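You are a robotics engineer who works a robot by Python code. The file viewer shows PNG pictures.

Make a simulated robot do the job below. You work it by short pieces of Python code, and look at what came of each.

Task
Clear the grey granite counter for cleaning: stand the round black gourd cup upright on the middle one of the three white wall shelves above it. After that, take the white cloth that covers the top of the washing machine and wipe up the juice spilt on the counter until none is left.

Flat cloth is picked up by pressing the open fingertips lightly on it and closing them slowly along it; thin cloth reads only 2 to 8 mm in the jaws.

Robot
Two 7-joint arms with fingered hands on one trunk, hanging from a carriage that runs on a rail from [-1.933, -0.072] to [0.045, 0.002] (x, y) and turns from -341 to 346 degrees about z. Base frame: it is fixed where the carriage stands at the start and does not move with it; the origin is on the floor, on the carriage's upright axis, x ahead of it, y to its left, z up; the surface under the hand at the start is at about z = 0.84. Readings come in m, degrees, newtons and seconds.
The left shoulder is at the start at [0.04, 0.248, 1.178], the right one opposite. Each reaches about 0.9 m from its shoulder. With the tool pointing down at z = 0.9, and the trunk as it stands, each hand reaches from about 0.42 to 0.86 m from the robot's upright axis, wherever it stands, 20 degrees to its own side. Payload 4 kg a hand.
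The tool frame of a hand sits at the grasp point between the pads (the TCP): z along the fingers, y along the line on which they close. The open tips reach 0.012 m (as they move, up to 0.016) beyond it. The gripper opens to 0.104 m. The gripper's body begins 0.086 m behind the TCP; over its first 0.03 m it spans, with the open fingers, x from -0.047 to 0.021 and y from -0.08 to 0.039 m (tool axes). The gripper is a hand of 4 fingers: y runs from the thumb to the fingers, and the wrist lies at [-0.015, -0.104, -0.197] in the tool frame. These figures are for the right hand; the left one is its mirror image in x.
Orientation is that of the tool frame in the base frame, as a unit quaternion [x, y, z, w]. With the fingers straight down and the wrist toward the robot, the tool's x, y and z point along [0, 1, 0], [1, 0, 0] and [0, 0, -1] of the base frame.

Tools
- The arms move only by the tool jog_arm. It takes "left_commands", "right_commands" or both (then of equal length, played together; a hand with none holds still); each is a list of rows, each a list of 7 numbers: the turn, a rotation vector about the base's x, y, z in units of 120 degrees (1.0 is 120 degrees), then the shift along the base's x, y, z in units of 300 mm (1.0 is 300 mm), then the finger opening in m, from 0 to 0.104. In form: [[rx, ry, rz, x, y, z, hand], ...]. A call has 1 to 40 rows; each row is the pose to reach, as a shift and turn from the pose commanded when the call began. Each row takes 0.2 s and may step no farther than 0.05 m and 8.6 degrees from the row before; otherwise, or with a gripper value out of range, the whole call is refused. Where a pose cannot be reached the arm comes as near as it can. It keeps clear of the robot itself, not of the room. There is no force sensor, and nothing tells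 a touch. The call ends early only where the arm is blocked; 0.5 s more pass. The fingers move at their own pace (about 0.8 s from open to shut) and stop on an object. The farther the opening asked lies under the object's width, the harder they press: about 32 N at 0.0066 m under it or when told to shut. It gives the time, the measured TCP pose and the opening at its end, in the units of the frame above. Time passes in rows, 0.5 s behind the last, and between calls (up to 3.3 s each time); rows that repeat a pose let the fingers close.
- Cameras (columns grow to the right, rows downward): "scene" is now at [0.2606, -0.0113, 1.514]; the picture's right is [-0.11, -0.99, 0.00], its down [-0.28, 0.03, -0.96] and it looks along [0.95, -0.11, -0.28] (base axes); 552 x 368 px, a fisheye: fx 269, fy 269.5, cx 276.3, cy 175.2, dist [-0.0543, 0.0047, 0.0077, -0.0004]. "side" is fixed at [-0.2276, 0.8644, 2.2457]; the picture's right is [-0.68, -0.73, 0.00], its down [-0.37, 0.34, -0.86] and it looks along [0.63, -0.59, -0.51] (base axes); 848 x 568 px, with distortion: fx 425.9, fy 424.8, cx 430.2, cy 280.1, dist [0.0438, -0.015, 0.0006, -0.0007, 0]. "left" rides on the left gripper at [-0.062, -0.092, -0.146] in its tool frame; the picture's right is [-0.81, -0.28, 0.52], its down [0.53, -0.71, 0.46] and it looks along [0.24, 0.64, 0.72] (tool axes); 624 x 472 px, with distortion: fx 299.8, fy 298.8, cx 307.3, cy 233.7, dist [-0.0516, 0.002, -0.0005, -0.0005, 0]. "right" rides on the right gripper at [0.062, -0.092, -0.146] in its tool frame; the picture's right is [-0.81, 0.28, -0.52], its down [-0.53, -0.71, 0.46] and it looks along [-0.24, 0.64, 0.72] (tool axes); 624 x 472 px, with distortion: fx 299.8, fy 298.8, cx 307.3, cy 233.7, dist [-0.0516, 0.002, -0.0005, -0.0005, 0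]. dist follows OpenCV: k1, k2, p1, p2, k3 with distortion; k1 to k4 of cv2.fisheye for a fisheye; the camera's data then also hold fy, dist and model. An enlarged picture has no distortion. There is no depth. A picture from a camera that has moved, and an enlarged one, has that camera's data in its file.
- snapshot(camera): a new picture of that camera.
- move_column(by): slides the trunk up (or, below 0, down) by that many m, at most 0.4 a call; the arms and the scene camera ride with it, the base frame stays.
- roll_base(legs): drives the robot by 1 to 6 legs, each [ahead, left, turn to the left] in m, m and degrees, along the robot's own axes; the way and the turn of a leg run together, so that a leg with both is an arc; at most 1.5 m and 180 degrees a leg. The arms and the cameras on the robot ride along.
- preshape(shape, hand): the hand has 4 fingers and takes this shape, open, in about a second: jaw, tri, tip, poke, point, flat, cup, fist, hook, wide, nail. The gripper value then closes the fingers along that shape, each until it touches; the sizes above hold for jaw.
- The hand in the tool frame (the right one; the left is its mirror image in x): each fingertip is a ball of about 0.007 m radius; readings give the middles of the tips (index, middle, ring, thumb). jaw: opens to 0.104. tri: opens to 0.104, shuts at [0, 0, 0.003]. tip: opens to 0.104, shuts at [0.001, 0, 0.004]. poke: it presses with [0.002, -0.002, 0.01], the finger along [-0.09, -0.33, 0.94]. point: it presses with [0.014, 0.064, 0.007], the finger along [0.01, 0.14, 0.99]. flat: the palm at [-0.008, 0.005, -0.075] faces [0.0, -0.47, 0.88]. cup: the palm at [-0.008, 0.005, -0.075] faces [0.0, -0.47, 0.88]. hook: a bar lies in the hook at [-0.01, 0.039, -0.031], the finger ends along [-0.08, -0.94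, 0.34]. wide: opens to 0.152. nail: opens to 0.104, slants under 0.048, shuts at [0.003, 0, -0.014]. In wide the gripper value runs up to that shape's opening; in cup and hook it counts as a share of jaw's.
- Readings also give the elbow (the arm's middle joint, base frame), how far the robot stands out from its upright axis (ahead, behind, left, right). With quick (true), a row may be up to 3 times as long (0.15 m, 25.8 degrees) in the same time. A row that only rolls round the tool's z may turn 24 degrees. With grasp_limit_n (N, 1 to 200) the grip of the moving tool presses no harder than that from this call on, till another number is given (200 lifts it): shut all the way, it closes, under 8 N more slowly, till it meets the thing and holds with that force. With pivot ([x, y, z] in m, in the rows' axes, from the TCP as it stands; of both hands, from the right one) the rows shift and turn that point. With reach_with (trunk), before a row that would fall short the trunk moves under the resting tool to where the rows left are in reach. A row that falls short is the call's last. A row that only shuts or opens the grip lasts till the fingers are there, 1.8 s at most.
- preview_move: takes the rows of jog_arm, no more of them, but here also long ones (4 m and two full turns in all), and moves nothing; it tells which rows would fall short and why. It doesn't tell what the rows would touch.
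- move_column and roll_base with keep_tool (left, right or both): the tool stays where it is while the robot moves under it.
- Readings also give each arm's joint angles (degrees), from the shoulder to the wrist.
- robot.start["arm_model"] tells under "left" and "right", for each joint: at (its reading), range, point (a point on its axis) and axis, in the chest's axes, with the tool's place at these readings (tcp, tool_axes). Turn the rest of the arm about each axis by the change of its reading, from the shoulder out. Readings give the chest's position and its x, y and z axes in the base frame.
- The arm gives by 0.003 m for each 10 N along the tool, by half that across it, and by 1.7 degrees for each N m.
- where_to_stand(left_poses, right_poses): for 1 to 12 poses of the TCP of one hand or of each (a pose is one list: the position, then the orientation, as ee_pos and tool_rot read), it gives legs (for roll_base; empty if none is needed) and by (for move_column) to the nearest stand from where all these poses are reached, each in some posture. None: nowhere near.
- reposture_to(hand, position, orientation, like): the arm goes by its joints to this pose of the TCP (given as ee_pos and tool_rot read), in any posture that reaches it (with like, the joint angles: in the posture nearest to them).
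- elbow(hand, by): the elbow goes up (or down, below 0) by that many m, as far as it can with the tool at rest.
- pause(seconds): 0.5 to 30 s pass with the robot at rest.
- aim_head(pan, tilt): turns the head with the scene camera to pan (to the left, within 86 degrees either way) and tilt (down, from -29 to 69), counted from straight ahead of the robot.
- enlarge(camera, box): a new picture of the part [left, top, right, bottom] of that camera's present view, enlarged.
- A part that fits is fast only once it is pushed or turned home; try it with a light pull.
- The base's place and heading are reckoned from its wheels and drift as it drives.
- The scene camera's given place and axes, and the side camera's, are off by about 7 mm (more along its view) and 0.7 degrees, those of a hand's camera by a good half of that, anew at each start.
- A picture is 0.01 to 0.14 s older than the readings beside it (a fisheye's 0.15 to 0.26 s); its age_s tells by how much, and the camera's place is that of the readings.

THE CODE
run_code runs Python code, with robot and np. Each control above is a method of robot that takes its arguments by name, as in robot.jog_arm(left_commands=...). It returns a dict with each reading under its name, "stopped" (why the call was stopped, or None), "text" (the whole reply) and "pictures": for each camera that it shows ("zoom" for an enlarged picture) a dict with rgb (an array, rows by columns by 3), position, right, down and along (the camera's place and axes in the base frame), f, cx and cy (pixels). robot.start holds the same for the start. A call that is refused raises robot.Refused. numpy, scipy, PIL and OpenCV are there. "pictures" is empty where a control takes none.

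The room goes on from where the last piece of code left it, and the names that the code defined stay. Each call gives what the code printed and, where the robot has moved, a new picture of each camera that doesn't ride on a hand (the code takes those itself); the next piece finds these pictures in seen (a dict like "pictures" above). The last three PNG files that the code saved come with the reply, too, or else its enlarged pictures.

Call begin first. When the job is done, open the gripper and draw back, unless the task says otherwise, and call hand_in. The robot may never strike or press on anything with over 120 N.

Request:
begin()

```text
The code runs in /workdir/runs/start0.
t: 0.0
left_ee_pos: [0.481, 0.2493, 0.9819]
left_tool_rot: [0.707, 0.707, -0.001, 0.0]
left_opening: 0.1037
left_shape: jaw
left_fingertips: [[-0.006, 0.0581, 0.0036], [0.0113, 0.0591, 0.0043], [0.0276, 0.0605, 0.0004], [-0.0002, -0.0587, 0.0018]]
left_joint angles: [32.8, 55.4, -26.4, 131.0, 44.7, -92.7, 47.0]
left_elbow: [0.1705, 0.5091, 1.0278]
right_ee_pos: [0.6039, -0.2018, 1.1311]
right_tool_rot: [0.707, 0.707, -0.001, 0.0]
right_opening: 0.1036
right_shape: jaw
right_fingertips: [[0.0058, 0.0581, 0.0023], [-0.0117, 0.0587, 0.0041], [-0.0281, 0.0589, -0.0002], [-0.0003, -0.0589, 0.0023]]
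right_joint angles: [88.4, 45.4, -64.8, 99.5, -116.3, 90.3, -131.9]
right_elbow: [0.287, -0.4573, 1.1831]
trunk travel left (down, up): [-0.3, 0.463]
robot x, y, heading: [-0.0005, 0.0013, 0.0]
stands out: [0.68, 0.094, 0.589, 0.539]
chest position: [0.0005, -0.0006, 1.1782]
chest axes: [[1.0, 0.0, 0.0], [0.0, 1.0, 0.0], [0.0, 0.0, 1.0]]
head pan, tilt: [-6.4, 16.5]
at 0 s; pictures: scene, side
```

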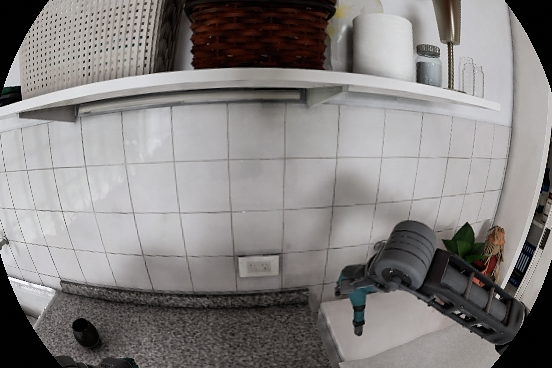

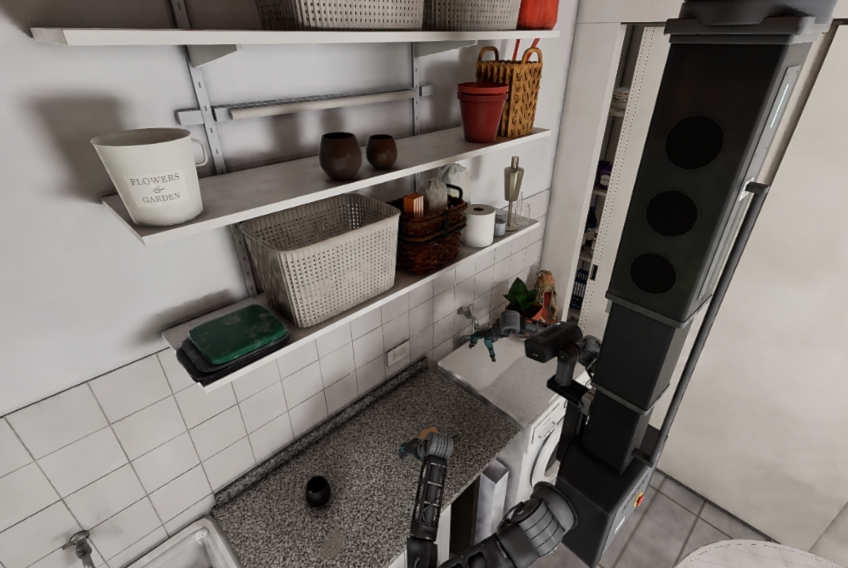

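```python
print(robot.start.keys())
print(robot.start['arm_model'])
print(robot.start['pictures']['side'].keys())
from PIL import Image
def sv(p,n): Image.fromarray(p['rgb']).save(n)
r=robot.enlarge(camera='side',box=[230,380,530,568]); sv(r['pictures']['zoom'],'a.png')
r=robot.enlarge(camera='side',box=[400,260,640,460]); sv(r['pictures']['zoom'],'b.png')
r=robot.enlarge(camera='side',box=[70,20,570,300]); sv(r['pictures']['zoom'],'c.png')
r=robot.aim_head(pan=0,tilt=50)
print(r['text'])
```

```text
dict_keys(['stopped', 'text', 't', 'left_ee_pos', 'left_tool_rot', 'left_opening', 'left_shape', 'left_fingertips', 'left_joint angles', 'left_elbow', 'right_ee_pos', 'right_tool_rot', 'right_opening', 'right_shape', 'right_fingertips', 'right_joint angles', 'right_elbow', 'trunk travel left (down, up)', 'robot x, y, heading', 'stands out', 'chest position', 'chest axes', 'head pan, tilt', 'pictures', 'arm_model'])
{'left': {'at': [32.8, 55.37, -26.39, 130.96, 44.7, -92.66, 46.97], 'range': [[-66.0, 170.0], [-23.0, 147.0], [-147.0, 147.0], [2.0, 144.0], [-164.0, 164.0], [-115.0, 115.0], [-172.0, 172.0]], 'point': [[0.04, 0.1765, 0.0], [0.04, 0.2483, 0.0], [0.0699, 0.3284, -0.0465], [0.1691, 0.5075, -0.1495], [0.2535, 0.4394, -0.1067], [0.377, 0.2649, 0.0002], [0.4101, 0.2649, -0.0437]], 'axis': [[0.0, -1.0, 0.0], [0.8406, 0.0, 0.5416], [-0.3078, -0.8229, 0.4776], [0.0257, -0.509, -0.8604], [-0.5165, 0.7301, -0.4474], [-0.5838, -0.6825, -0.4398], [-0.6018, 0.0001, 0.7987]], 'slides': [False, False, False, False, False, False, False], 'tcp': [0.4814, 0.2499, -0.197], 'tool_axes': [[0.0, 1.0, -0.0001], [1.0, 0.0, -0.0001], [-0.0001, -0.0001, -1.0]]}, 'right': {'at': [88.39, 45.36, -64.76, 99.49, -116.32, 90.26, -131.91], 'range': [[-66.0, 170.0], [-23.0, 147.0], [-147.0, 147.0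], [2.0, 144.0], [-164.0, 164.0], [-115.0, 115.0], [-172.0, 172.0]], 'point': [[0.04, -0.1765, 0.0], [0.04, -0.2483, 0.0], [0.1084, -0.3175, -0.0019], [0.2881, -0.4596, 0.0062], [0.3724, -0.3942, 0.0533], [0.4992, -0.2163, 0.1502], [0.5323, -0.2163, 0.1063]], 'axis': [[0.0, -1.0, 0.0], [-0.0281, 0.0, -0.9996], [0.7024, -0.7115, -0.0198], [-0.2778, -0.2996, 0.9127], [0.5306, 0.7442, 0.4057], [-0.5947, 0.6679, -0.4475], [0.6016, 0.0004, -0.7988]], 'slides': [False, False, False, False, False, False, False], 'tcp': [0.6036, -0.2013, -0.047], 'tool_axes': [[-0.0003, 1.0, 0.0003], [1.0, 0.0003, -0.0003], [-0.0003, 0.0003, -1.0]]}}
dict_keys(['position', 'right', 'down', 'along', 'f', 'cx', 'cy', 'fy', 'dist', 'model', 'age_s', 'rgb'])
t: 1.4
left_ee_pos: [0.481, 0.2492, 0.9819]
left_tool_rot: [0.707, 0.707, -0.001, 0.0]
left_opening: 0.1037
left_shape: jaw
left_fingertips: [[-0.006, 0.0581, 0.0036], [0.0113, 0.0591, 0.0043], [0.0276, 0.0605, 0.0004], [-0.0002, -0.0587, 0.0018]]
left_joint angles: [32.8, 55.4, -26.4, 131.0, 44.7, -92.7, 47.0]
left_elbow: [0.1705, 0.5091, 1.0278]
right_ee_pos: [0.6039, -0.2018, 1.1311]
right_tool_rot: [0.707, 0.707, -0.001, 0.0]
right_opening: 0.1036
right_shape: jaw
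right_fingertips: [[0.0058, 0.0581, 0.0023], [-0.0117, 0.0587, 0.0041], [-0.0281, 0.0589, -0.0002], [-0.0003, -0.0589, 0.0023]]
right_joint angles: [88.4, 45.4, -64.8, 99.5, -116.3, 90.3, -131.9]
right_elbow: [0.287, -0.4573, 1.1831]
trunk travel left (down, up): [-0.3, 0.463]
robot x, y, heading: [-0.0005, 0.0013, 0.0]
stands out: [0.68, 0.094, 0.589, 0.539]
chest position: [0.0005, -0.0006, 1.1782]
chest axes: [[1.0, 0.0, 0.0], [0.0, 1.0, 0.0], [0.0, 0.0, 1.0]]
head pan, tilt: [-0.1, 49.9]
at 1 s; pictures: scene, side, a.png, b.png, c.png
```

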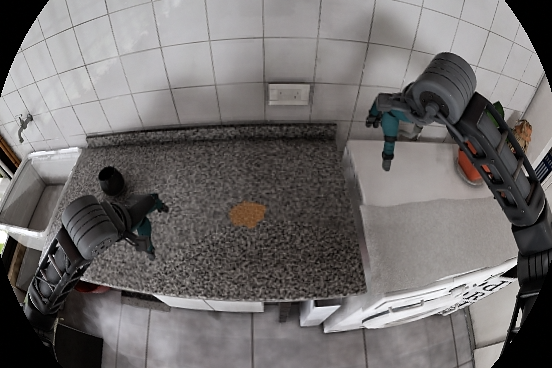

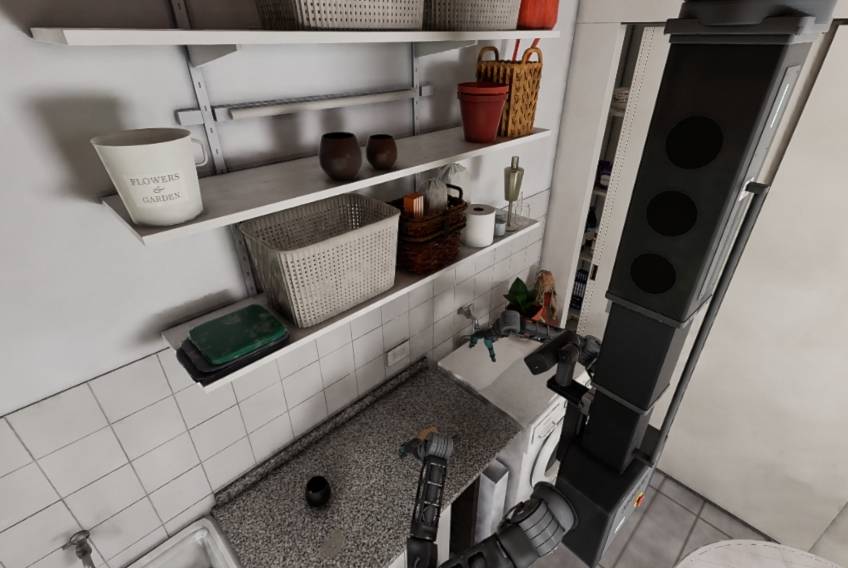

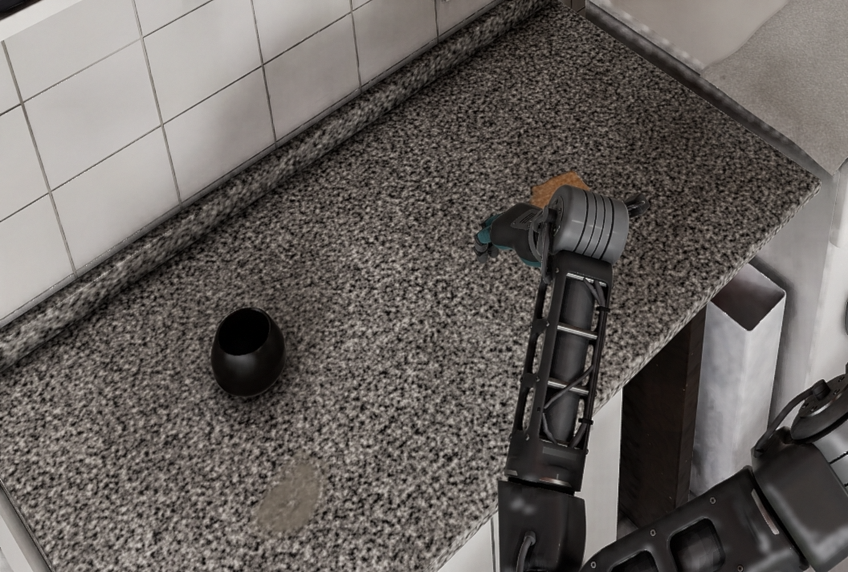

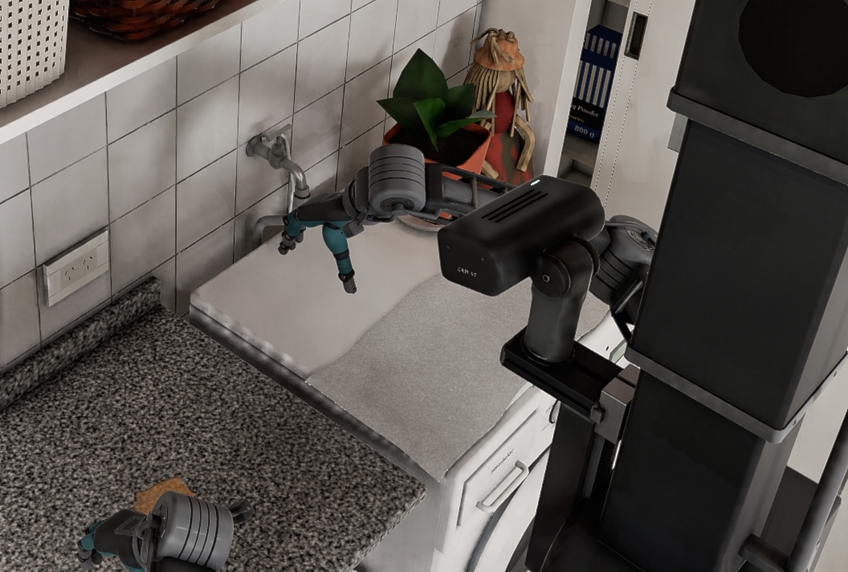

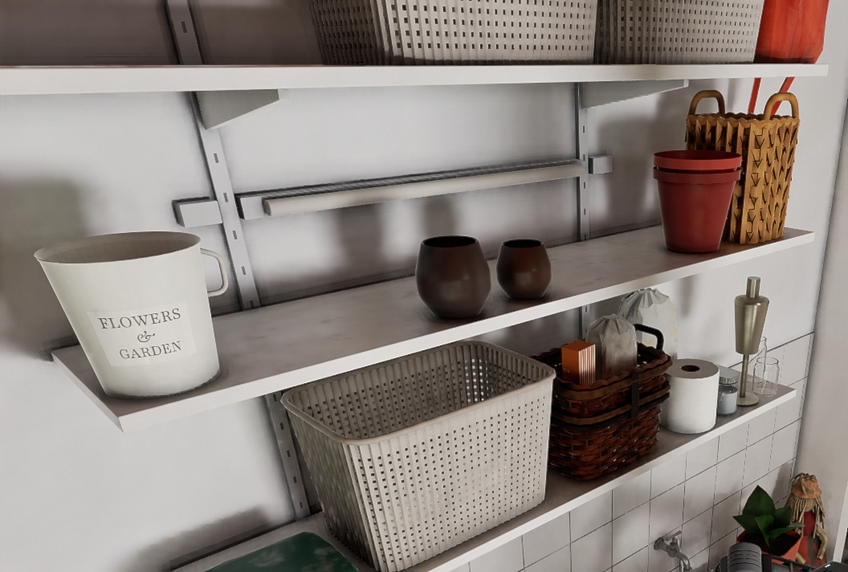

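```python
import cv2
from scipy.spatial.transform import Rotation as Rot
np.set_printoptions(precision=4,suppress=True)
def Kof(p): return np.array([[p['f'],0,p['cx']],[0,p.get('fy',p['f']),p['cy']],[0,0,1.]])
def Rof(p): return np.array([p['right'],p['down'],p['along']],float).T
def isfish(p): return 'fish' in str(p.get('model',''))
def ray(p,u,v):
    pt=np.array([[[u,v]]],float)
    d=p.get('dist')
    if d is None or len(d)==0: x=(u-p['cx'])/p['f']; y=(v-p['cy'])/p.get('fy',p['f'])
    elif isfish(p): x,y=cv2.fisheye.undistortPoints(pt,Kof(p),np.array(d,float))[0,0]
    else: x,y=cv2.undistortPointsIter(pt,Kof(p),np.array(d,float),None,None,(3,50,1e-9))[0,0]
    w=Rof(p)@np.array([x,y,1.]); return np.array(p['position'],float),w/np.linalg.norm(w)
def proj(p,P):
    P=np.atleast_2d(P).astype(float); c=(P-np.array(p['position']))@Rof(p); d=p.get('dist')
    if d is None or len(d)==0: return np.c_[c[:,0]/c[:,2]*p['f']+p['cx'],c[:,1]/c[:,2]*p.get('fy',p['f'])+p['cy']]
    if isfish(p): return cv2.fisheye.projectPoints(c[None],np.zeros(3),np.zeros(3),Kof(p),np.array(d,float))[0][0]
    return cv2.projectPoints(c,np.zeros(3),np.zeros(3),Kof(p),np.array(d,float))[0][:,0]
def onz(p,u,v,z):
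    o,d=ray(p,u,v); return o+d*(z-o[2])/d[2]
def onx(p,u,v,x):
    o,d=ray(p,u,v); return o+d*(x-o[0])/d[0]
def tri(*obs):
    A=np.zeros((3,3));b=np.zeros(3);rs=[]
    for p,u,v in obs:
        o,d=ray(p,u,v);M=np.eye(3)-np.outer(d,d);A+=M;b+=M@o;rs.append((o,M))
    X=np.linalg.solve(A,b); return X,[round(float(np.linalg.norm(M@(X-o))),4) for o,M in rs]
S0=seen['side'];H1=seen['scene'];H0=robot.start['pictures']['scene']
for p in (S0,H1,H0): print({k:v for k,v in p.items() if k!='rgb'})
print('cup',tri((S0,318,491),(H1,111,180)))
print('cup0',tri((S0,318,491),(H0,86,333)))
print('spill',onz(H1,247,214,.84), onz(S0,428,434,.84))
print('patch',onz(S0,333,543,.84))
print('socket',tri((S0,398,353),(H1,289,94)),tri((S0,398,353),(H0,258,266)))
print('counter corner',tri((S0,522,430),(H1,366,293)))
r=robot.enlarge(camera='scene',box=[60,120,240,300]); Z1=r['pictures']['zoom']; sv(Z1,'a.png')
r=robot.enlarge(camera='scene',box=[330,120,552,340]); Z2=r['pictures']['zoom']; sv(Z2,'b.png')
r=robot.snapshot(camera='left'); sv(r['pictures']['left'],'c.png')
```

```text
{'position': array([-0.2276,  0.8644,  2.2457]), 'right': array([-0.68  , -0.7333,  0.    ]), 'down': array([-0.3718,  0.3448, -0.8619]), 'along': array([ 0.632 , -0.5861, -0.5071]), 'f': 425.9, 'cx': 430.2, 'cy': 280.1, 'fy': 424.8, 'dist': array([ 0.0438, -0.015 ,  0.0006, -0.0007,  0.    ]), 'model': 'radial', 'age_s': 0.083}
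{'position': array([ 0.2423, -0.0001,  1.459 ]), 'right': array([-0.0009, -1.    ,  0.    ]), 'down': array([-0.765 ,  0.0007, -0.644 ]), 'along': array([ 0.644 , -0.0006, -0.765 ]), 'f': 269.0, 'cx': 276.3, 'cy': 175.2, 'fy': 269.5, 'dist': array([-0.0543,  0.0047,  0.0077, -0.0004]), 'model': 'fisheye', 'age_s': 0.208}
{'position': array([ 0.2606, -0.0113,  1.514 ]), 'right': array([-0.1118, -0.9937,  0.    ]), 'down': array([-0.283 ,  0.0318, -0.9586]), 'along': array([ 0.9526, -0.1071, -0.2848]), 'f': 269.0, 'cx': 276.3, 'cy': 175.2, 'fy': 269.5, 'dist': array([-0.0543,  0.0047,  0.0077, -0.0004]), 'model': 'fisheye', 'age_s': 0.185}
cup (array([0.6975, 0.5311, 0.885 ]), [0.0065, 0.0065])
cup0 (array([0.6961, 0.5323, 0.8887]), [0.0074, 0.0074])
spill [0.6261 0.079  0.84  ] [0.6348 0.0764 0.84  ]
patch [0.5331 0.5756 0.84  ]
socket (array([ 0.9582, -0.0387,  0.9978]), [0.0041, 0.0041]) (array([ 0.9471, -0.0296,  1.011 ]), [0.0049, 0.0049])
counter corner (array([ 0.392 , -0.217 ,  0.8397]), [0.0006, 0.0006])
at 1 s; pictures: a.png, b.png, c.png
```

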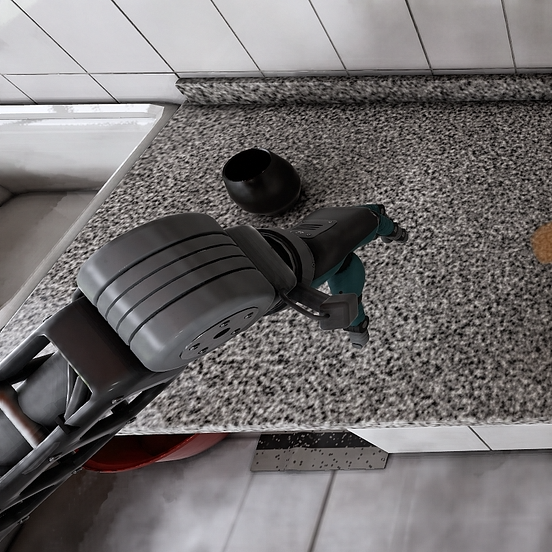

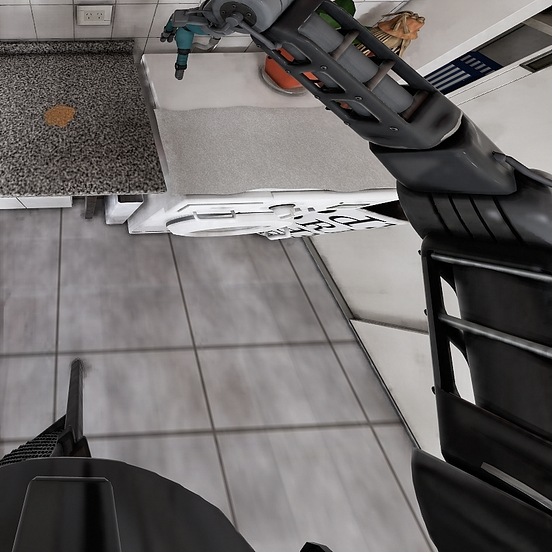

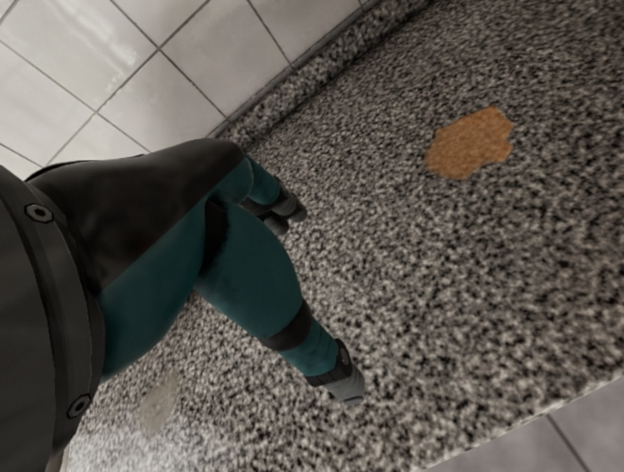

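```python
r=robot.aim_head(pan=25,tilt=-20); H2=r['pictures']['scene']
def up(p,n,s=2,box=None):
    im=Image.fromarray(p['rgb'])
    if box: im=im.crop(box)
    im.resize((int(im.width*s),int(im.height*s)),Image.BICUBIC).save(n)
up(H2,'a.png',2)
r=robot.enlarge(camera='side',box=[288,461,348,521]); ZC=r['pictures']['zoom']; sv(ZC,'b.png')
print({k:v for k,v in ZC.items() if k!='rgb'})
r=robot.enlarge(camera='side',box=[293,510,373,568]); sv(r['pictures']['zoom'],'c.png')
```

```text
Traceback (most recent call last):
  File "code3", line 2, in <module>
    r=robot.aim_head(pan=25,tilt=-20); H2=r['pictures']['scene']
                                          ~~~~~~~~~~~~~^^^^^^^^^
KeyError: 'scene'
at 3 s; pictures: scene, side
```

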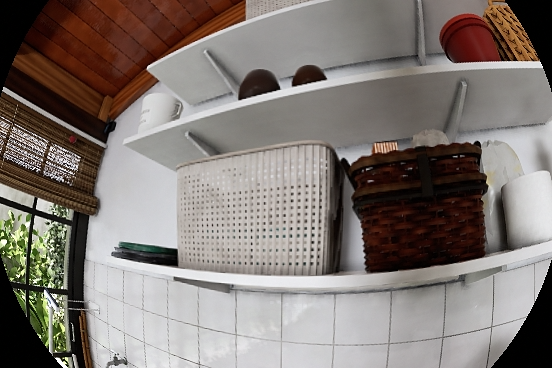

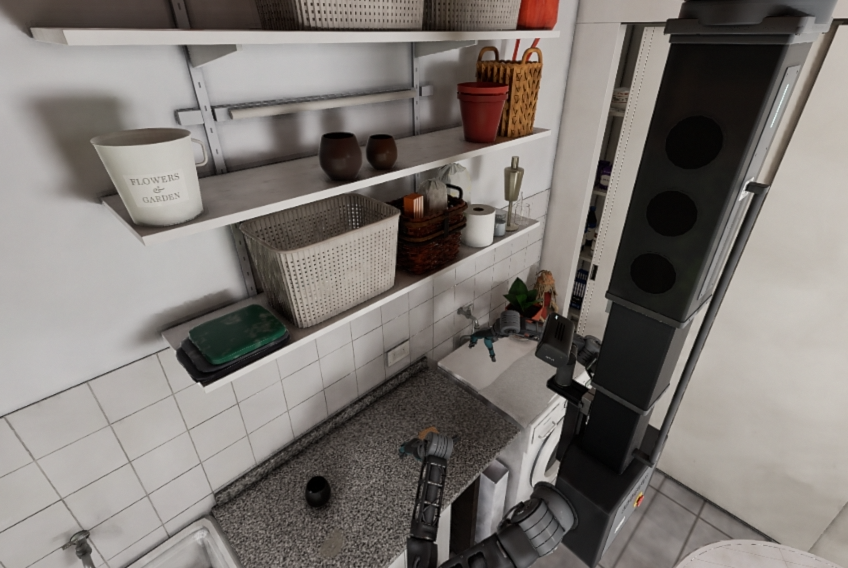

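```python
H2=seen['scene']
def up(p,n,s=2,box=None):
    im=Image.fromarray(p['rgb'])
    if box: im=im.crop(box)
    im.resize((int(im.width*s),int(im.height*s)),Image.BICUBIC).save(n)
up(H2,'a.png',2)
r=robot.enlarge(camera='side',box=[288,461,348,521]); ZC=r['pictures']['zoom']; sv(ZC,'b.png')
print({k:v for k,v in ZC.items() if k!='rgb'},ZC['rgb'].shape)
r=robot.enlarge(camera='side',box=[293,510,373,568]); sv(r['pictures']['zoom'],'c.png')
print('mid left front corner',tri((S0,143,237),(H2,124,139)))
print('top left front corner',tri((S0,65,29),(H2,147,66)))
print('low left front corner',tri((S0,207,388),(H2,112,262)))
print('big gourd top',tri((S0,338,136),(H2,259,70)))
print('small gourd top',tri((S0,381,137),(H2,309,66)))
print('low right',tri((S0,540,223),(H0,500,104)))
```

```text
{'position': array([-0.2276,  0.8644,  2.2457]), 'right': array([-0.68  , -0.7333,  0.    ]), 'down': array([-0.3718,  0.3448, -0.8619]), 'along': array([ 0.632 , -0.5861, -0.5071]), 'f': 4131.1, 'cx': 1497.2, 'cy': -1737.2, 'age_s': 0.093} (572, 848, 3)
mid left front corner (array([0.6245, 0.7579, 1.9322]), [0.0077, 0.0077])
top left front corner (array([0.6252, 0.7547, 2.2437]), [0.0068, 0.0068])
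low left front corner (array([0.6387, 0.7452, 1.5504]), [0.0066, 0.0066])
big gourd top (array([0.6841, 0.3015, 2.036 ]), [0.0151, 0.0151])
small gourd top (array([0.6939, 0.1705, 2.0109]), [0.0123, 0.0123])
low right (array([ 0.6697, -0.5934,  1.5514]), [0.0028, 0.0028])
at 3 s; pictures: a.png, b.png, c.png
```

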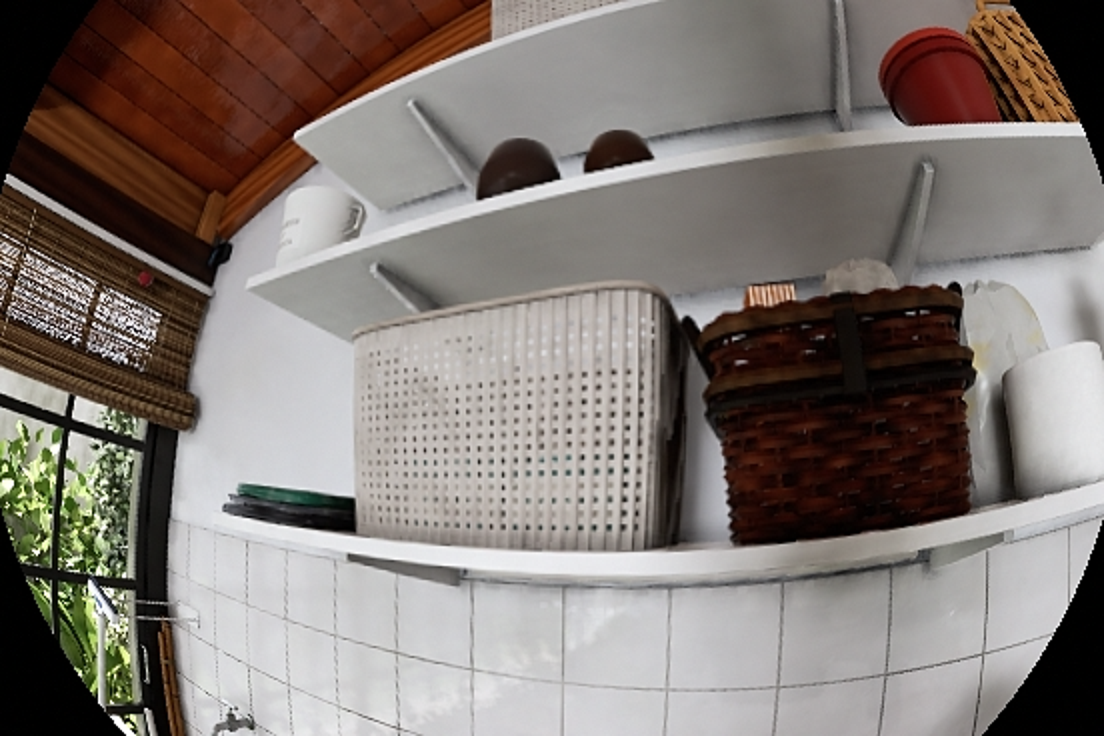

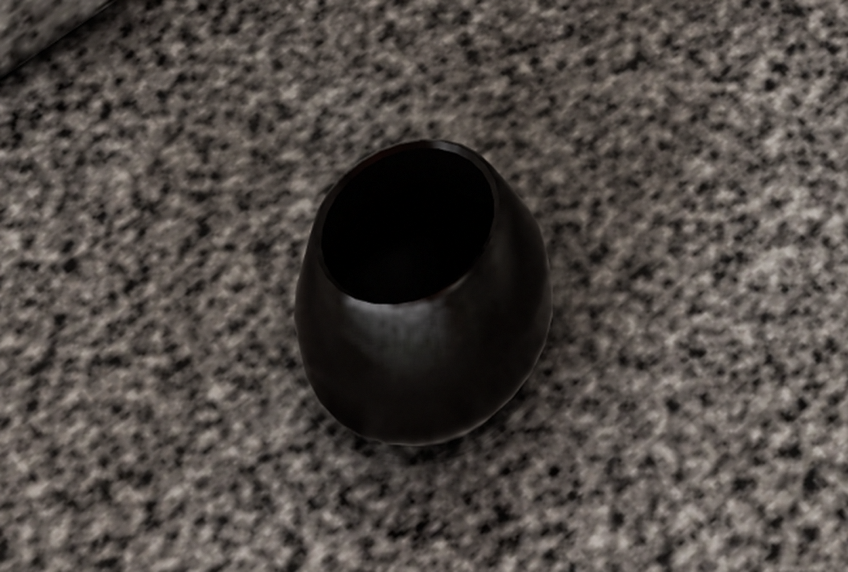

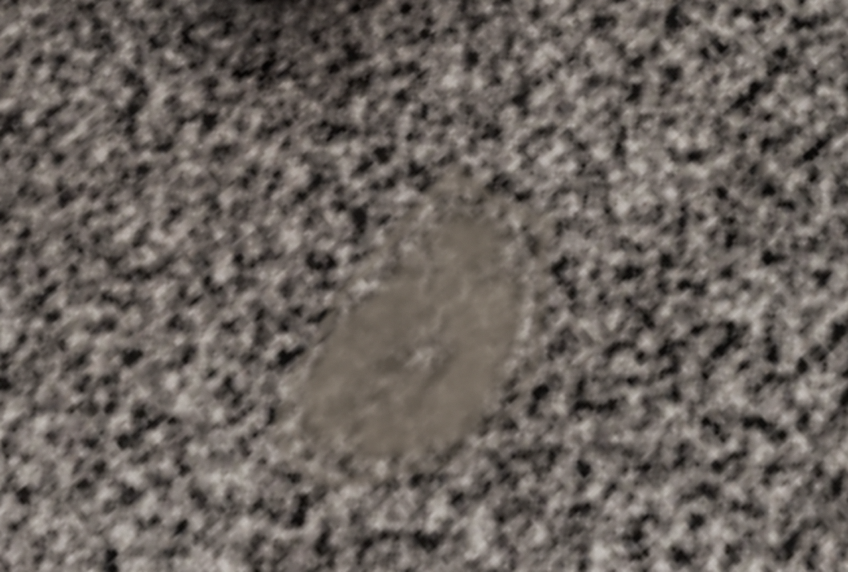

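```python
zs=1.932
for n,(u,v) in dict(front_l=(143,237),back_l=(102,199),front_r=(549,129),bucket_b=(166,218),bucket_r=(203,208),g1=(342,177),g2=(382,166),pot=(481,140),back_m=(230,172)).items(): print(n,onz(S0,u,v,zs))
print('handle',onx(S0,207,150,0.74))
print('light bar',onx(S0,230,114,0.88),onx(S0,415,94,0.9))
print('rim',tri((ZC,408,222),(Z1,247,165)))
for z in (0.92,0.93,0.94): print(z,onz(ZC,408,222,z),onz(Z1,247,165,z))
# cloth corners
print('cloth',tri((S0,479,391),(H1,360,206)),tri((S0,524,426),(H1,367,292)))
print('washer back left',tri((S0,438,363),(H1,347,141)))
```

```text
front_l [0.6068 0.7639 1.932 ]
back_l [0.874  0.7756 1.932 ]
front_r [ 0.6623 -0.5457  1.932 ]
bucket_b [0.6744 0.7103 1.932 ]
bucket_r [0.6833 0.6413 1.932 ]
g1 [0.6776 0.3202 1.932 ]
g2 [0.6899 0.1881 1.932 ]
pot [ 0.715  -0.2366  1.932 ]
back_m [0.8986 0.5051 1.932 ]
handle [0.74   0.5893 2.0279]
light bar [0.88   0.479  2.0684] [ 0.9    -0.1149  2.0635]
rim (array([0.6961, 0.5317, 0.9206]), [0.0042, 0.0042])
0.92 [0.6915 0.5326 0.92  ] [0.7022 0.5343 0.92  ]
0.93 [0.6846 0.5351 0.93  ] [0.6936 0.5244 0.93  ]
0.94 [0.6776 0.5376 0.94  ] [0.6851 0.5145 0.94  ]
cloth (array([ 0.6347, -0.2307,  0.8643]), [0.0019, 0.0019]) (array([ 0.382 , -0.2059,  0.8814]), [0.0028, 0.0028])
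washer back left (array([ 0.9133, -0.2453,  0.8421]), [0.0027, 0.0027])
at 3 s; pictures: none, as the robot has not moved
```

```python
from scipy.spatial.transform import Slerp
last=[robot.start]
cmd={}
def sync(r,hands=('left','right')):
    last[0]=r
    for h in hands:
        cmd[h]=dict(p=np.array(r[h+'_ee_pos'],float),R=Rot.from_quat(r[h+'_tool_rot']),g=cmd.get(h,{}).get('g',0.104))
sync(robot.start)
def brief(r,hs=('left','right')):
    print('t',r['t'],'stopped',r['stopped'],'chest',r['chest position'],'base',r['robot x, y, heading'])
    for h in hs: print(' ',h,np.array(r[h+'_ee_pos']),np.array(r[h+'_tool_rot']),'open',r[h+'_opening'],'q',r[h+'_joint angles'],'elbow',r[h+'_elbow'])
def mkrows(h,wps,step=0.03,astep=6):
    c=cmd[h];p0,R0=c['p'],c['R'];p,R,g=p0,R0,c['g'];rows=[];poses=[]
    for w in wps:
        p1=np.array(w.get('p',p),float);R1=w.get('R',R);g1=w.get('g',g)
        n=max(1,w.get('n',1),int(np.ceil(np.linalg.norm(p1-p)/w.get('step',step))),int(np.ceil(np.degrees((R1*R.inv()).magnitude())/astep)))
        dv=(R1*R.inv()).as_rotvec()
        for i in range(1,n+1):
            s=i/n;pi=p+(p1-p)*s;Ri=Rot.from_rotvec(dv*s)*R;gi=g+(g1-g)*s if w.get('ramp') else g1
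            poses.append((pi,Ri,gi))
        p,R,g=p1,R1,g1
    return poses
def torows(h,poses):
    c=cmd[h]
    return [list(map(float,np.r_[np.degrees((R*c['R'].inv()).as_rotvec())/120,(p-c['p'])/0.3,g])) for p,R,g in poses]
def go(h,wps,step=0.03,astep=6,quiet=False,**kw):
    poses=mkrows(h,wps,step,astep)
    while poses:
        ch,poses=poses[:40],poses[40:]
        r=robot.jog_arm(**{h+'_commands':torows(h,ch)},**kw); last[0]=r
        cmd[h].update(p=ch[-1][0],R=ch[-1][1],g=ch[-1][2])
        if r['stopped']:
            print(r['text']); sync(r,(h,)); return r
    if not quiet:
        brief(r,(h,)); print('  err',np.array(r[h+'_ee_pos'])-cmd[h]['p'],round(np.degrees((Rot.from_quat(r[h+'_tool_rot'])*cmd[h]['R'].inv()).magnitude()),2))
    return r
def pv(h,wps):
    poses=mkrows(h,wps,10,170)
    r=robot.preview_move(**{h+'_commands':torows(h,poses)}); print(r['text']); return r
def snap(c,n=None):
    p=robot.snapshot(camera=c)['pictures'][c]
    if n: sv(p,n)
    return p
def zoom(c,box,n=None):
    p=robot.enlarge(camera=c,box=[int(b) for b in box])['pictures']['zoom']
    if n: sv(p,n)
    return p
def sideR(az,pitch):
    a,p=np.radians([az,pitch]);z=np.array([np.cos(p)*np.cos(a),np.cos(p)*np.sin(a),-np.sin(p)]);y=np.array([-np.sin(a),np.cos(a),0]);return Rot.from_matrix(np.c_[np.cross(y,z),y,z])
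Rg=sideR(0,25)
pv('right',[dict(p=[0.45,-0.3,1.13])])
pv('left',[dict(p=[0.50,0.40,1.02]),dict(p=[0.53,0.53,1.0],R=Rg),dict(p=[0.57,0.53,0.94]),dict(p=[0.70,0.53,0.88]),dict(p=[0.70,0.53,0.95]),dict(p=[0.48,0.5,1.1]),dict(p=[0.48,0.48,1.55]),dict(p=[0.72,0.47,1.55]),dict(p=[0.72,0.47,1.5])])
print(robot.where_to_stand(left_poses=[[0.72,0.47,1.97]+list(Rg.as_quat()),[0.5,0.47,2.02]+list(Rg.as_quat())])['text'])
```

```text
every row is in reach
right fingertips at the last pose, as now bent (base frame): [[0.508, -0.293, 1.127], [0.509, -0.31, 1.126], [0.509, -0.327, 1.13], [0.391, -0.299, 1.128]]
every row is in reach
left fingertips at the last pose, as now bent (base frame): [[0.726, 0.529, 1.503], [0.719, 0.53, 1.487], [0.709, 0.531, 1.474], [0.722, 0.412, 1.498]]
legs: [[0.0417, 0.0015, 0.0], [0.0, 0.0, -30.0]]
by: 0.4
at 3 s; pictures: scene, side
```

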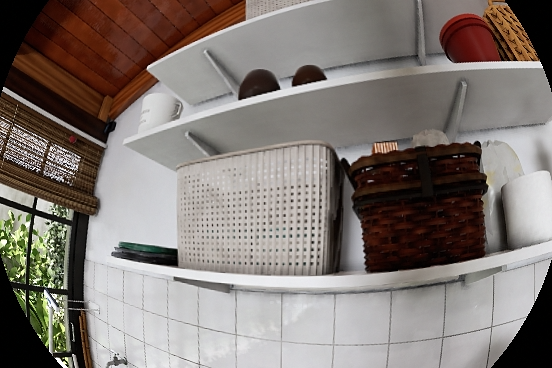

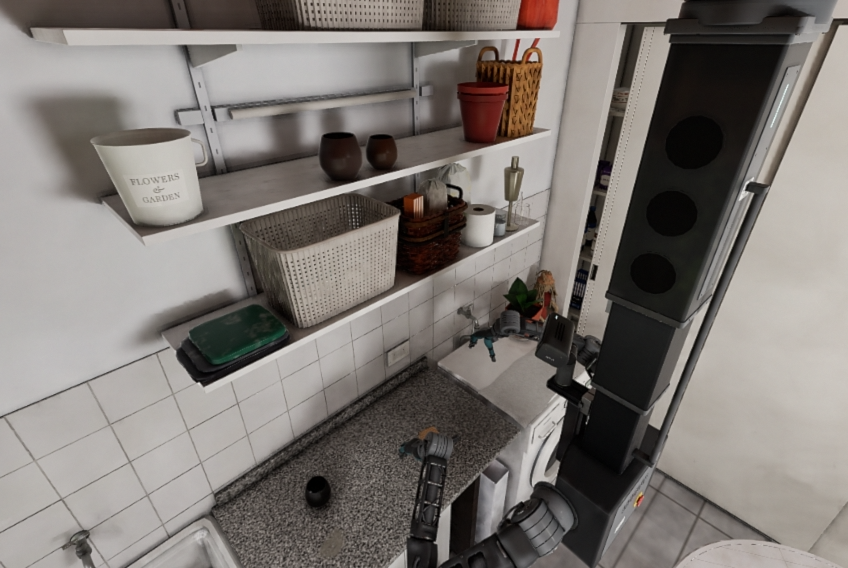

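```python
robot.aim_head(pan=35,tilt=45)
go('right',[dict(p=[0.45,-0.3,1.13])])
Rg=sideR(0,20)
go('left',[dict(p=[0.50,0.38,1.03]),dict(p=[0.54,0.53,1.0],R=Rg)])
L1=snap('left','a.png')
print({k:v for k,v in L1.items() if k!='rgb'})
```

```text
t 6.8 stopped None chest [0.0003, -0.0006, 1.1782] base [-0.0005, 0.0013, 0.0]
  right [ 0.4495 -0.301   1.1305] [0.707 0.707 0.    0.001] open 0.1036 q [83.3, 78.0, -55.4, 129.3, -101.7, 88.7, -131.3] elbow [0.1315, -0.56, 1.1847]
  err [-0.0005 -0.001   0.0005] 0.16
t 11.9 stopped None chest [0.0006, -0.0008, 1.1783] base [-0.0005, 0.0013, 0.0]
  left [0.5412 0.5318 0.9974] [0.002 0.82  0.001 0.572] open 0.104 q [-0.3, 13.1, 25.1, 122.5, -10.8, -56.7, 98.6] elbow [0.0666, 0.3339, 0.8669]
  err [ 0.0012  0.0018 -0.0026] 0.33
{'position': array([0.4248, 0.438 , 1.108 ]), 'right': array([ 0.7639, -0.2788,  0.5821]), 'down': array([ 0.2424, -0.7118, -0.6591]), 'along': array([ 0.598 ,  0.6447, -0.4762]), 'f': 299.8, 'cx': 307.3, 'cy': 233.7, 'fy': 298.8, 'dist': array([-0.0516,  0.002 , -0.0005, -0.0005,  0.    ]), 'model': 'radial', 'age_s': 0.092}
at 12 s; pictures: scene, side, a.png
```

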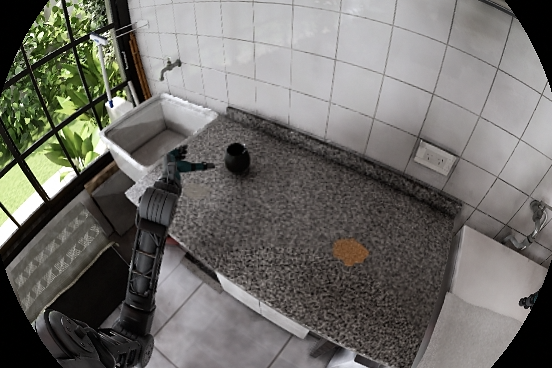

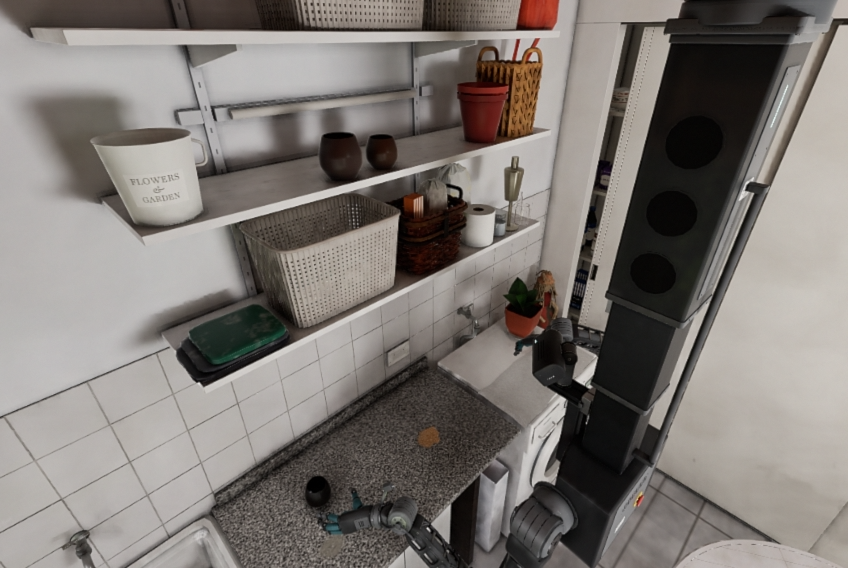

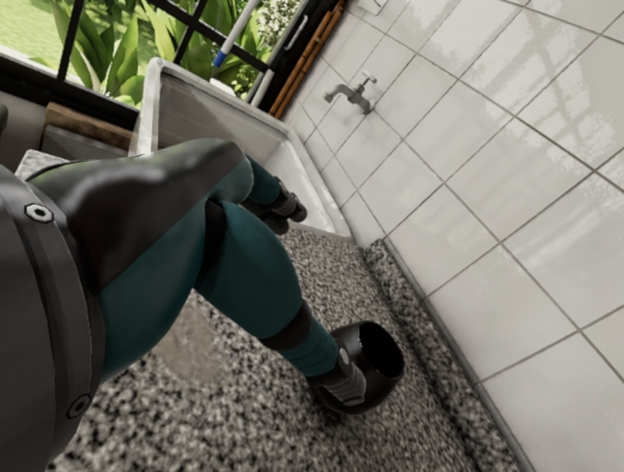

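```python
r=robot.elbow(hand='left',by=0.13); brief(r,('left',))
ZH=zoom('scene',[207,128,267,188],'a.png')
go('left',[dict(p=[0.56,0.46,0.98])])
L2=snap('left','b.png')
uv=proj(L2,[0.697,0.531,0.88])[0];print(uv)
ZL=zoom('left',[uv[0]-80,uv[1]-80,uv[0]+80,uv[1]+80],'c.png')
```

```text
t 13.6 stopped None chest [0.0006, -0.0001, 1.1783] base [-0.0005, 0.0013, 0.0]
  left [0.5409 0.5311 0.9998] [0.001 0.819 0.    0.573] open 0.104 q [-17.7, 55.4, 13.5, 122.6, -7.7, -64.0, 146.1] elbow [0.015, 0.5185, 1.0005]
t 14.7 stopped None chest [0.0003, -0.0003, 1.1777] base [-0.0005, 0.0013, 0.0]
  left [0.5627 0.4603 0.9788] [0.001 0.82  0.    0.572] open 0.104 q [-4.3, 50.5, -4.0, 123.0, -16.5, -72.4, 147.1] elbow [0.0545, 0.4973, 0.9679]
  err [ 0.0027  0.0003 -0.0012] 0.23
[329.0944 300.846 ]
at 15 s; pictures: scene, side, a.png, b.png, c.png
```

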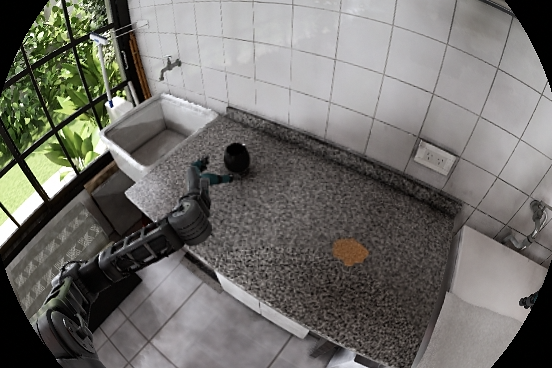

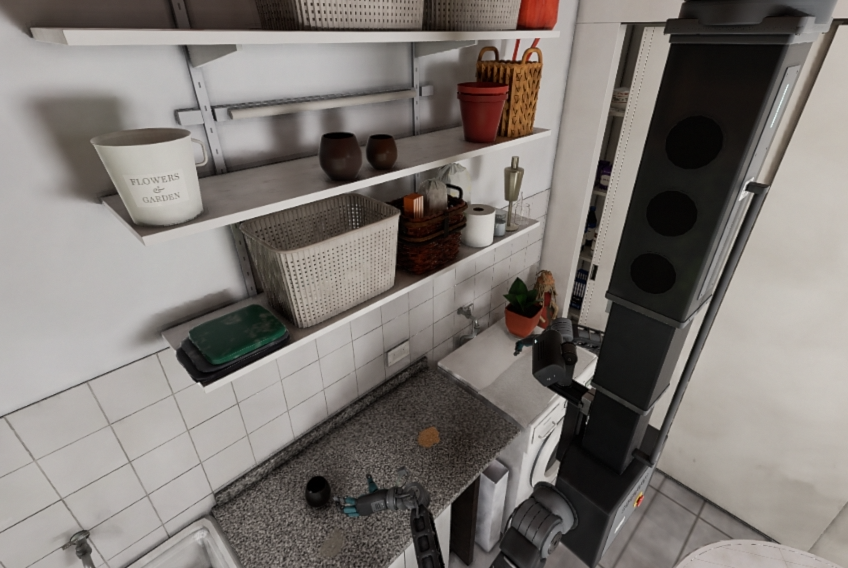

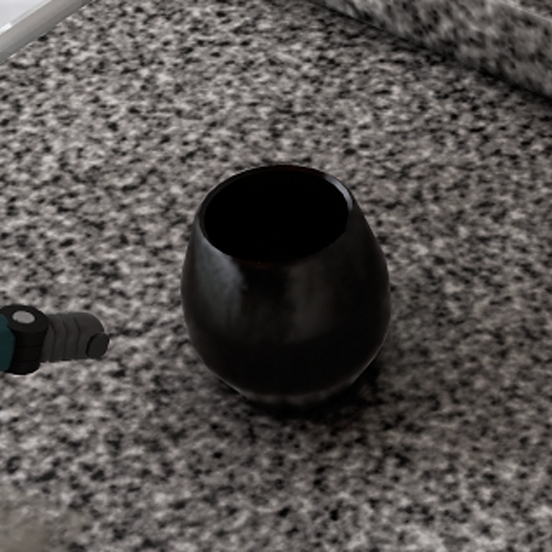

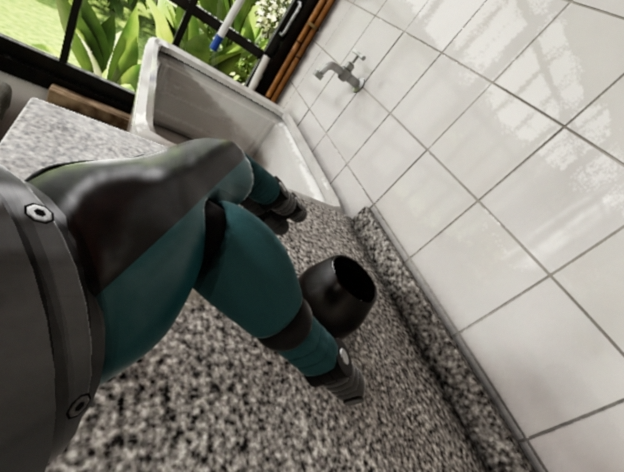

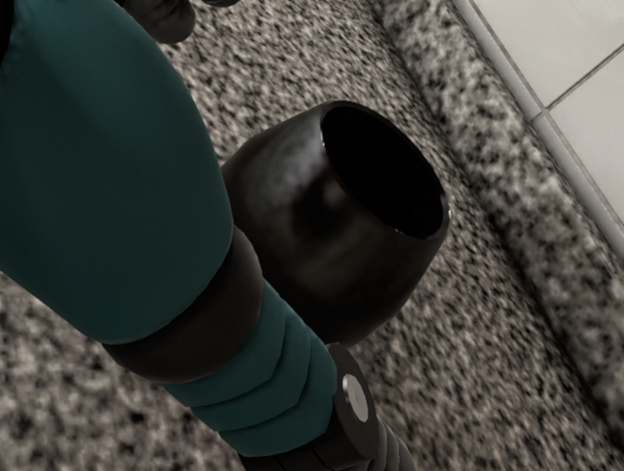

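```python
print(tri((ZL,385,170),(ZH,277,213),(ZC,408,222),(L1,381,348)))
print(tri((ZL,385,170),(L1,381,348)), tri((ZL,385,170),(ZH,277,213)),tri((L1,381,348),(ZH,277,213)))
for z in (0.92,0.925,0.93): print(z,onz(ZL,385,170,z),onz(L1,381,348,z),onz(ZH,277,213,z),onz(ZC,408,222,z))
def circ(c,r,z,n=60):
    t=np.linspace(0,2*np.pi,n);return np.c_[c[0]+r*np.cos(t),c[1]+r*np.sin(t),np.full(n,z)]
def draw(p,curves,n=None,col=(0,255,0)):
    im=p['rgb'].copy()
    for P in curves:
        uv=proj(p,P)
        if len(uv)==1: cv2.circle(im,tuple(int(round(x)) for x in uv[0]),3,(255,0,0),-1)
        else: cv2.polylines(im,[np.round(uv).astype(np.int32)],False,col,1)
    if n: Image.fromarray(im).save(n)
    return im
for p,uv,n in ((ZL,(385,170),'a.png'),(ZH,(277,213),'b.png'),(ZC,(408,222),'c.png')):
    c=onz(p,*uv,0.925)
    draw(p,[circ(c,0.03,0.925),circ(c,0.0415,0.875),circ(c,0.025,0.84)],n)
```

```text
(array([0.6933, 0.5307, 0.9265]), [0.0026, 0.0009, 0.0058, 0.0026])
(array([0.6983, 0.5311, 0.9257]), [0.0003, 0.0003]) (array([0.6909, 0.5269, 0.9304]), [0.0006, 0.0006]) (array([0.6918, 0.5286, 0.93  ]), [0.0004, 0.0004])
0.92 [0.7067 0.5367 0.92  ] [0.7075 0.5341 0.92  ] [0.7   0.537 0.92 ] [0.6915 0.5326 0.92  ]
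0.925 [0.6989 0.5316 0.925 ] [0.7    0.5315 0.925 ] [0.6957 0.5326 0.925 ] [0.688  0.5338 0.925 ]
0.93 [0.691  0.5265 0.93  ] [0.6924 0.529  0.93  ] [0.6914 0.5281 0.93  ] [0.6846 0.5351 0.93  ]
at 15 s; pictures: a.png, b.png, c.png
```

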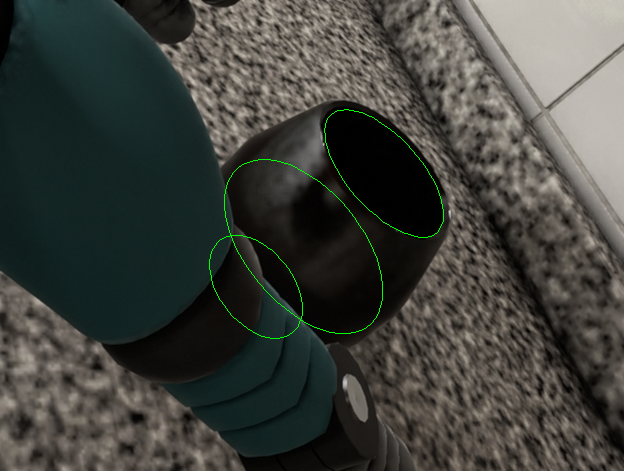

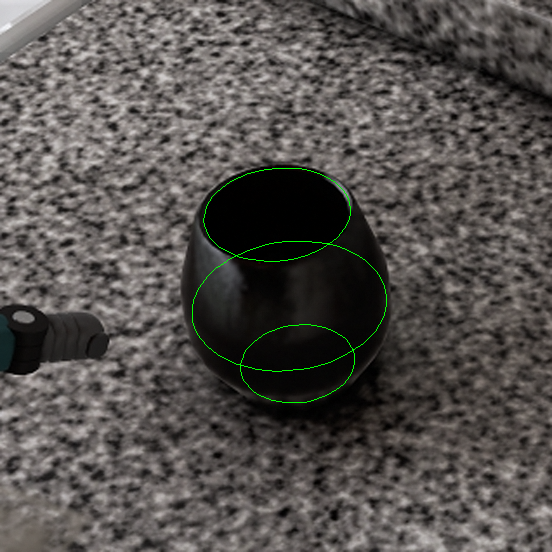

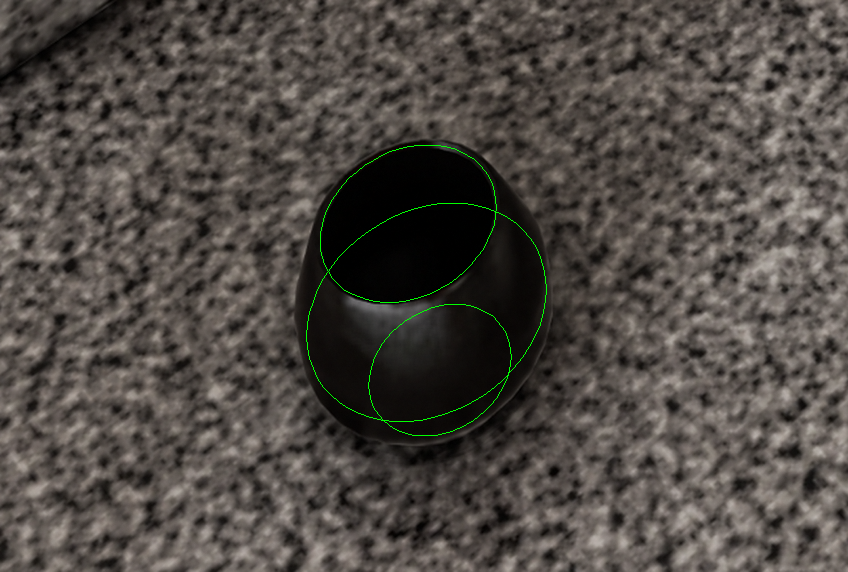

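```python
r=robot.preshape(shape='wide',hand='left'); print(r['left_opening'],r['left_fingertips']); cmd['left']['g']=0.152
r=go('left',[dict(p=[0.57,0.531,0.94],g=0.125),dict(p=[0.625,0.531,0.895],step=0.015)])
print(r['left_fingertips'])
L3=snap('left','a.png')
zoom('scene',[180,110,290,220],'b.png');zoom('side',[288,451,408,541],'c.png')
```

```text
0.1505 [[-0.0058, 0.0817, -0.0129], [0.0107, 0.0798, -0.0126], [0.0287, 0.0786, -0.0125], [0.0006, -0.0825, -0.0151]]
t 17.6 stopped None chest [0.0007, -0.0008, 1.1779] base [-0.0005, 0.0013, 0.0]
  left [0.6268 0.5308 0.894 ] [0.002 0.82  0.    0.572] open 0.1248 q [3.5, 43.1, -6.5, 97.8, -22.4, -52.4, 148.5] elbow [0.0865, 0.4707, 0.9409]
  err [ 0.0018 -0.0002 -0.001 ] 0.31
[[-0.0063, 0.0697, -0.0036], [0.0104, 0.0706, -0.002], [0.0288, 0.0692, -0.0065], [0.0001, -0.069, -0.0037]]
at 18 s; pictures: scene, side, a.png, b.png, c.png
```

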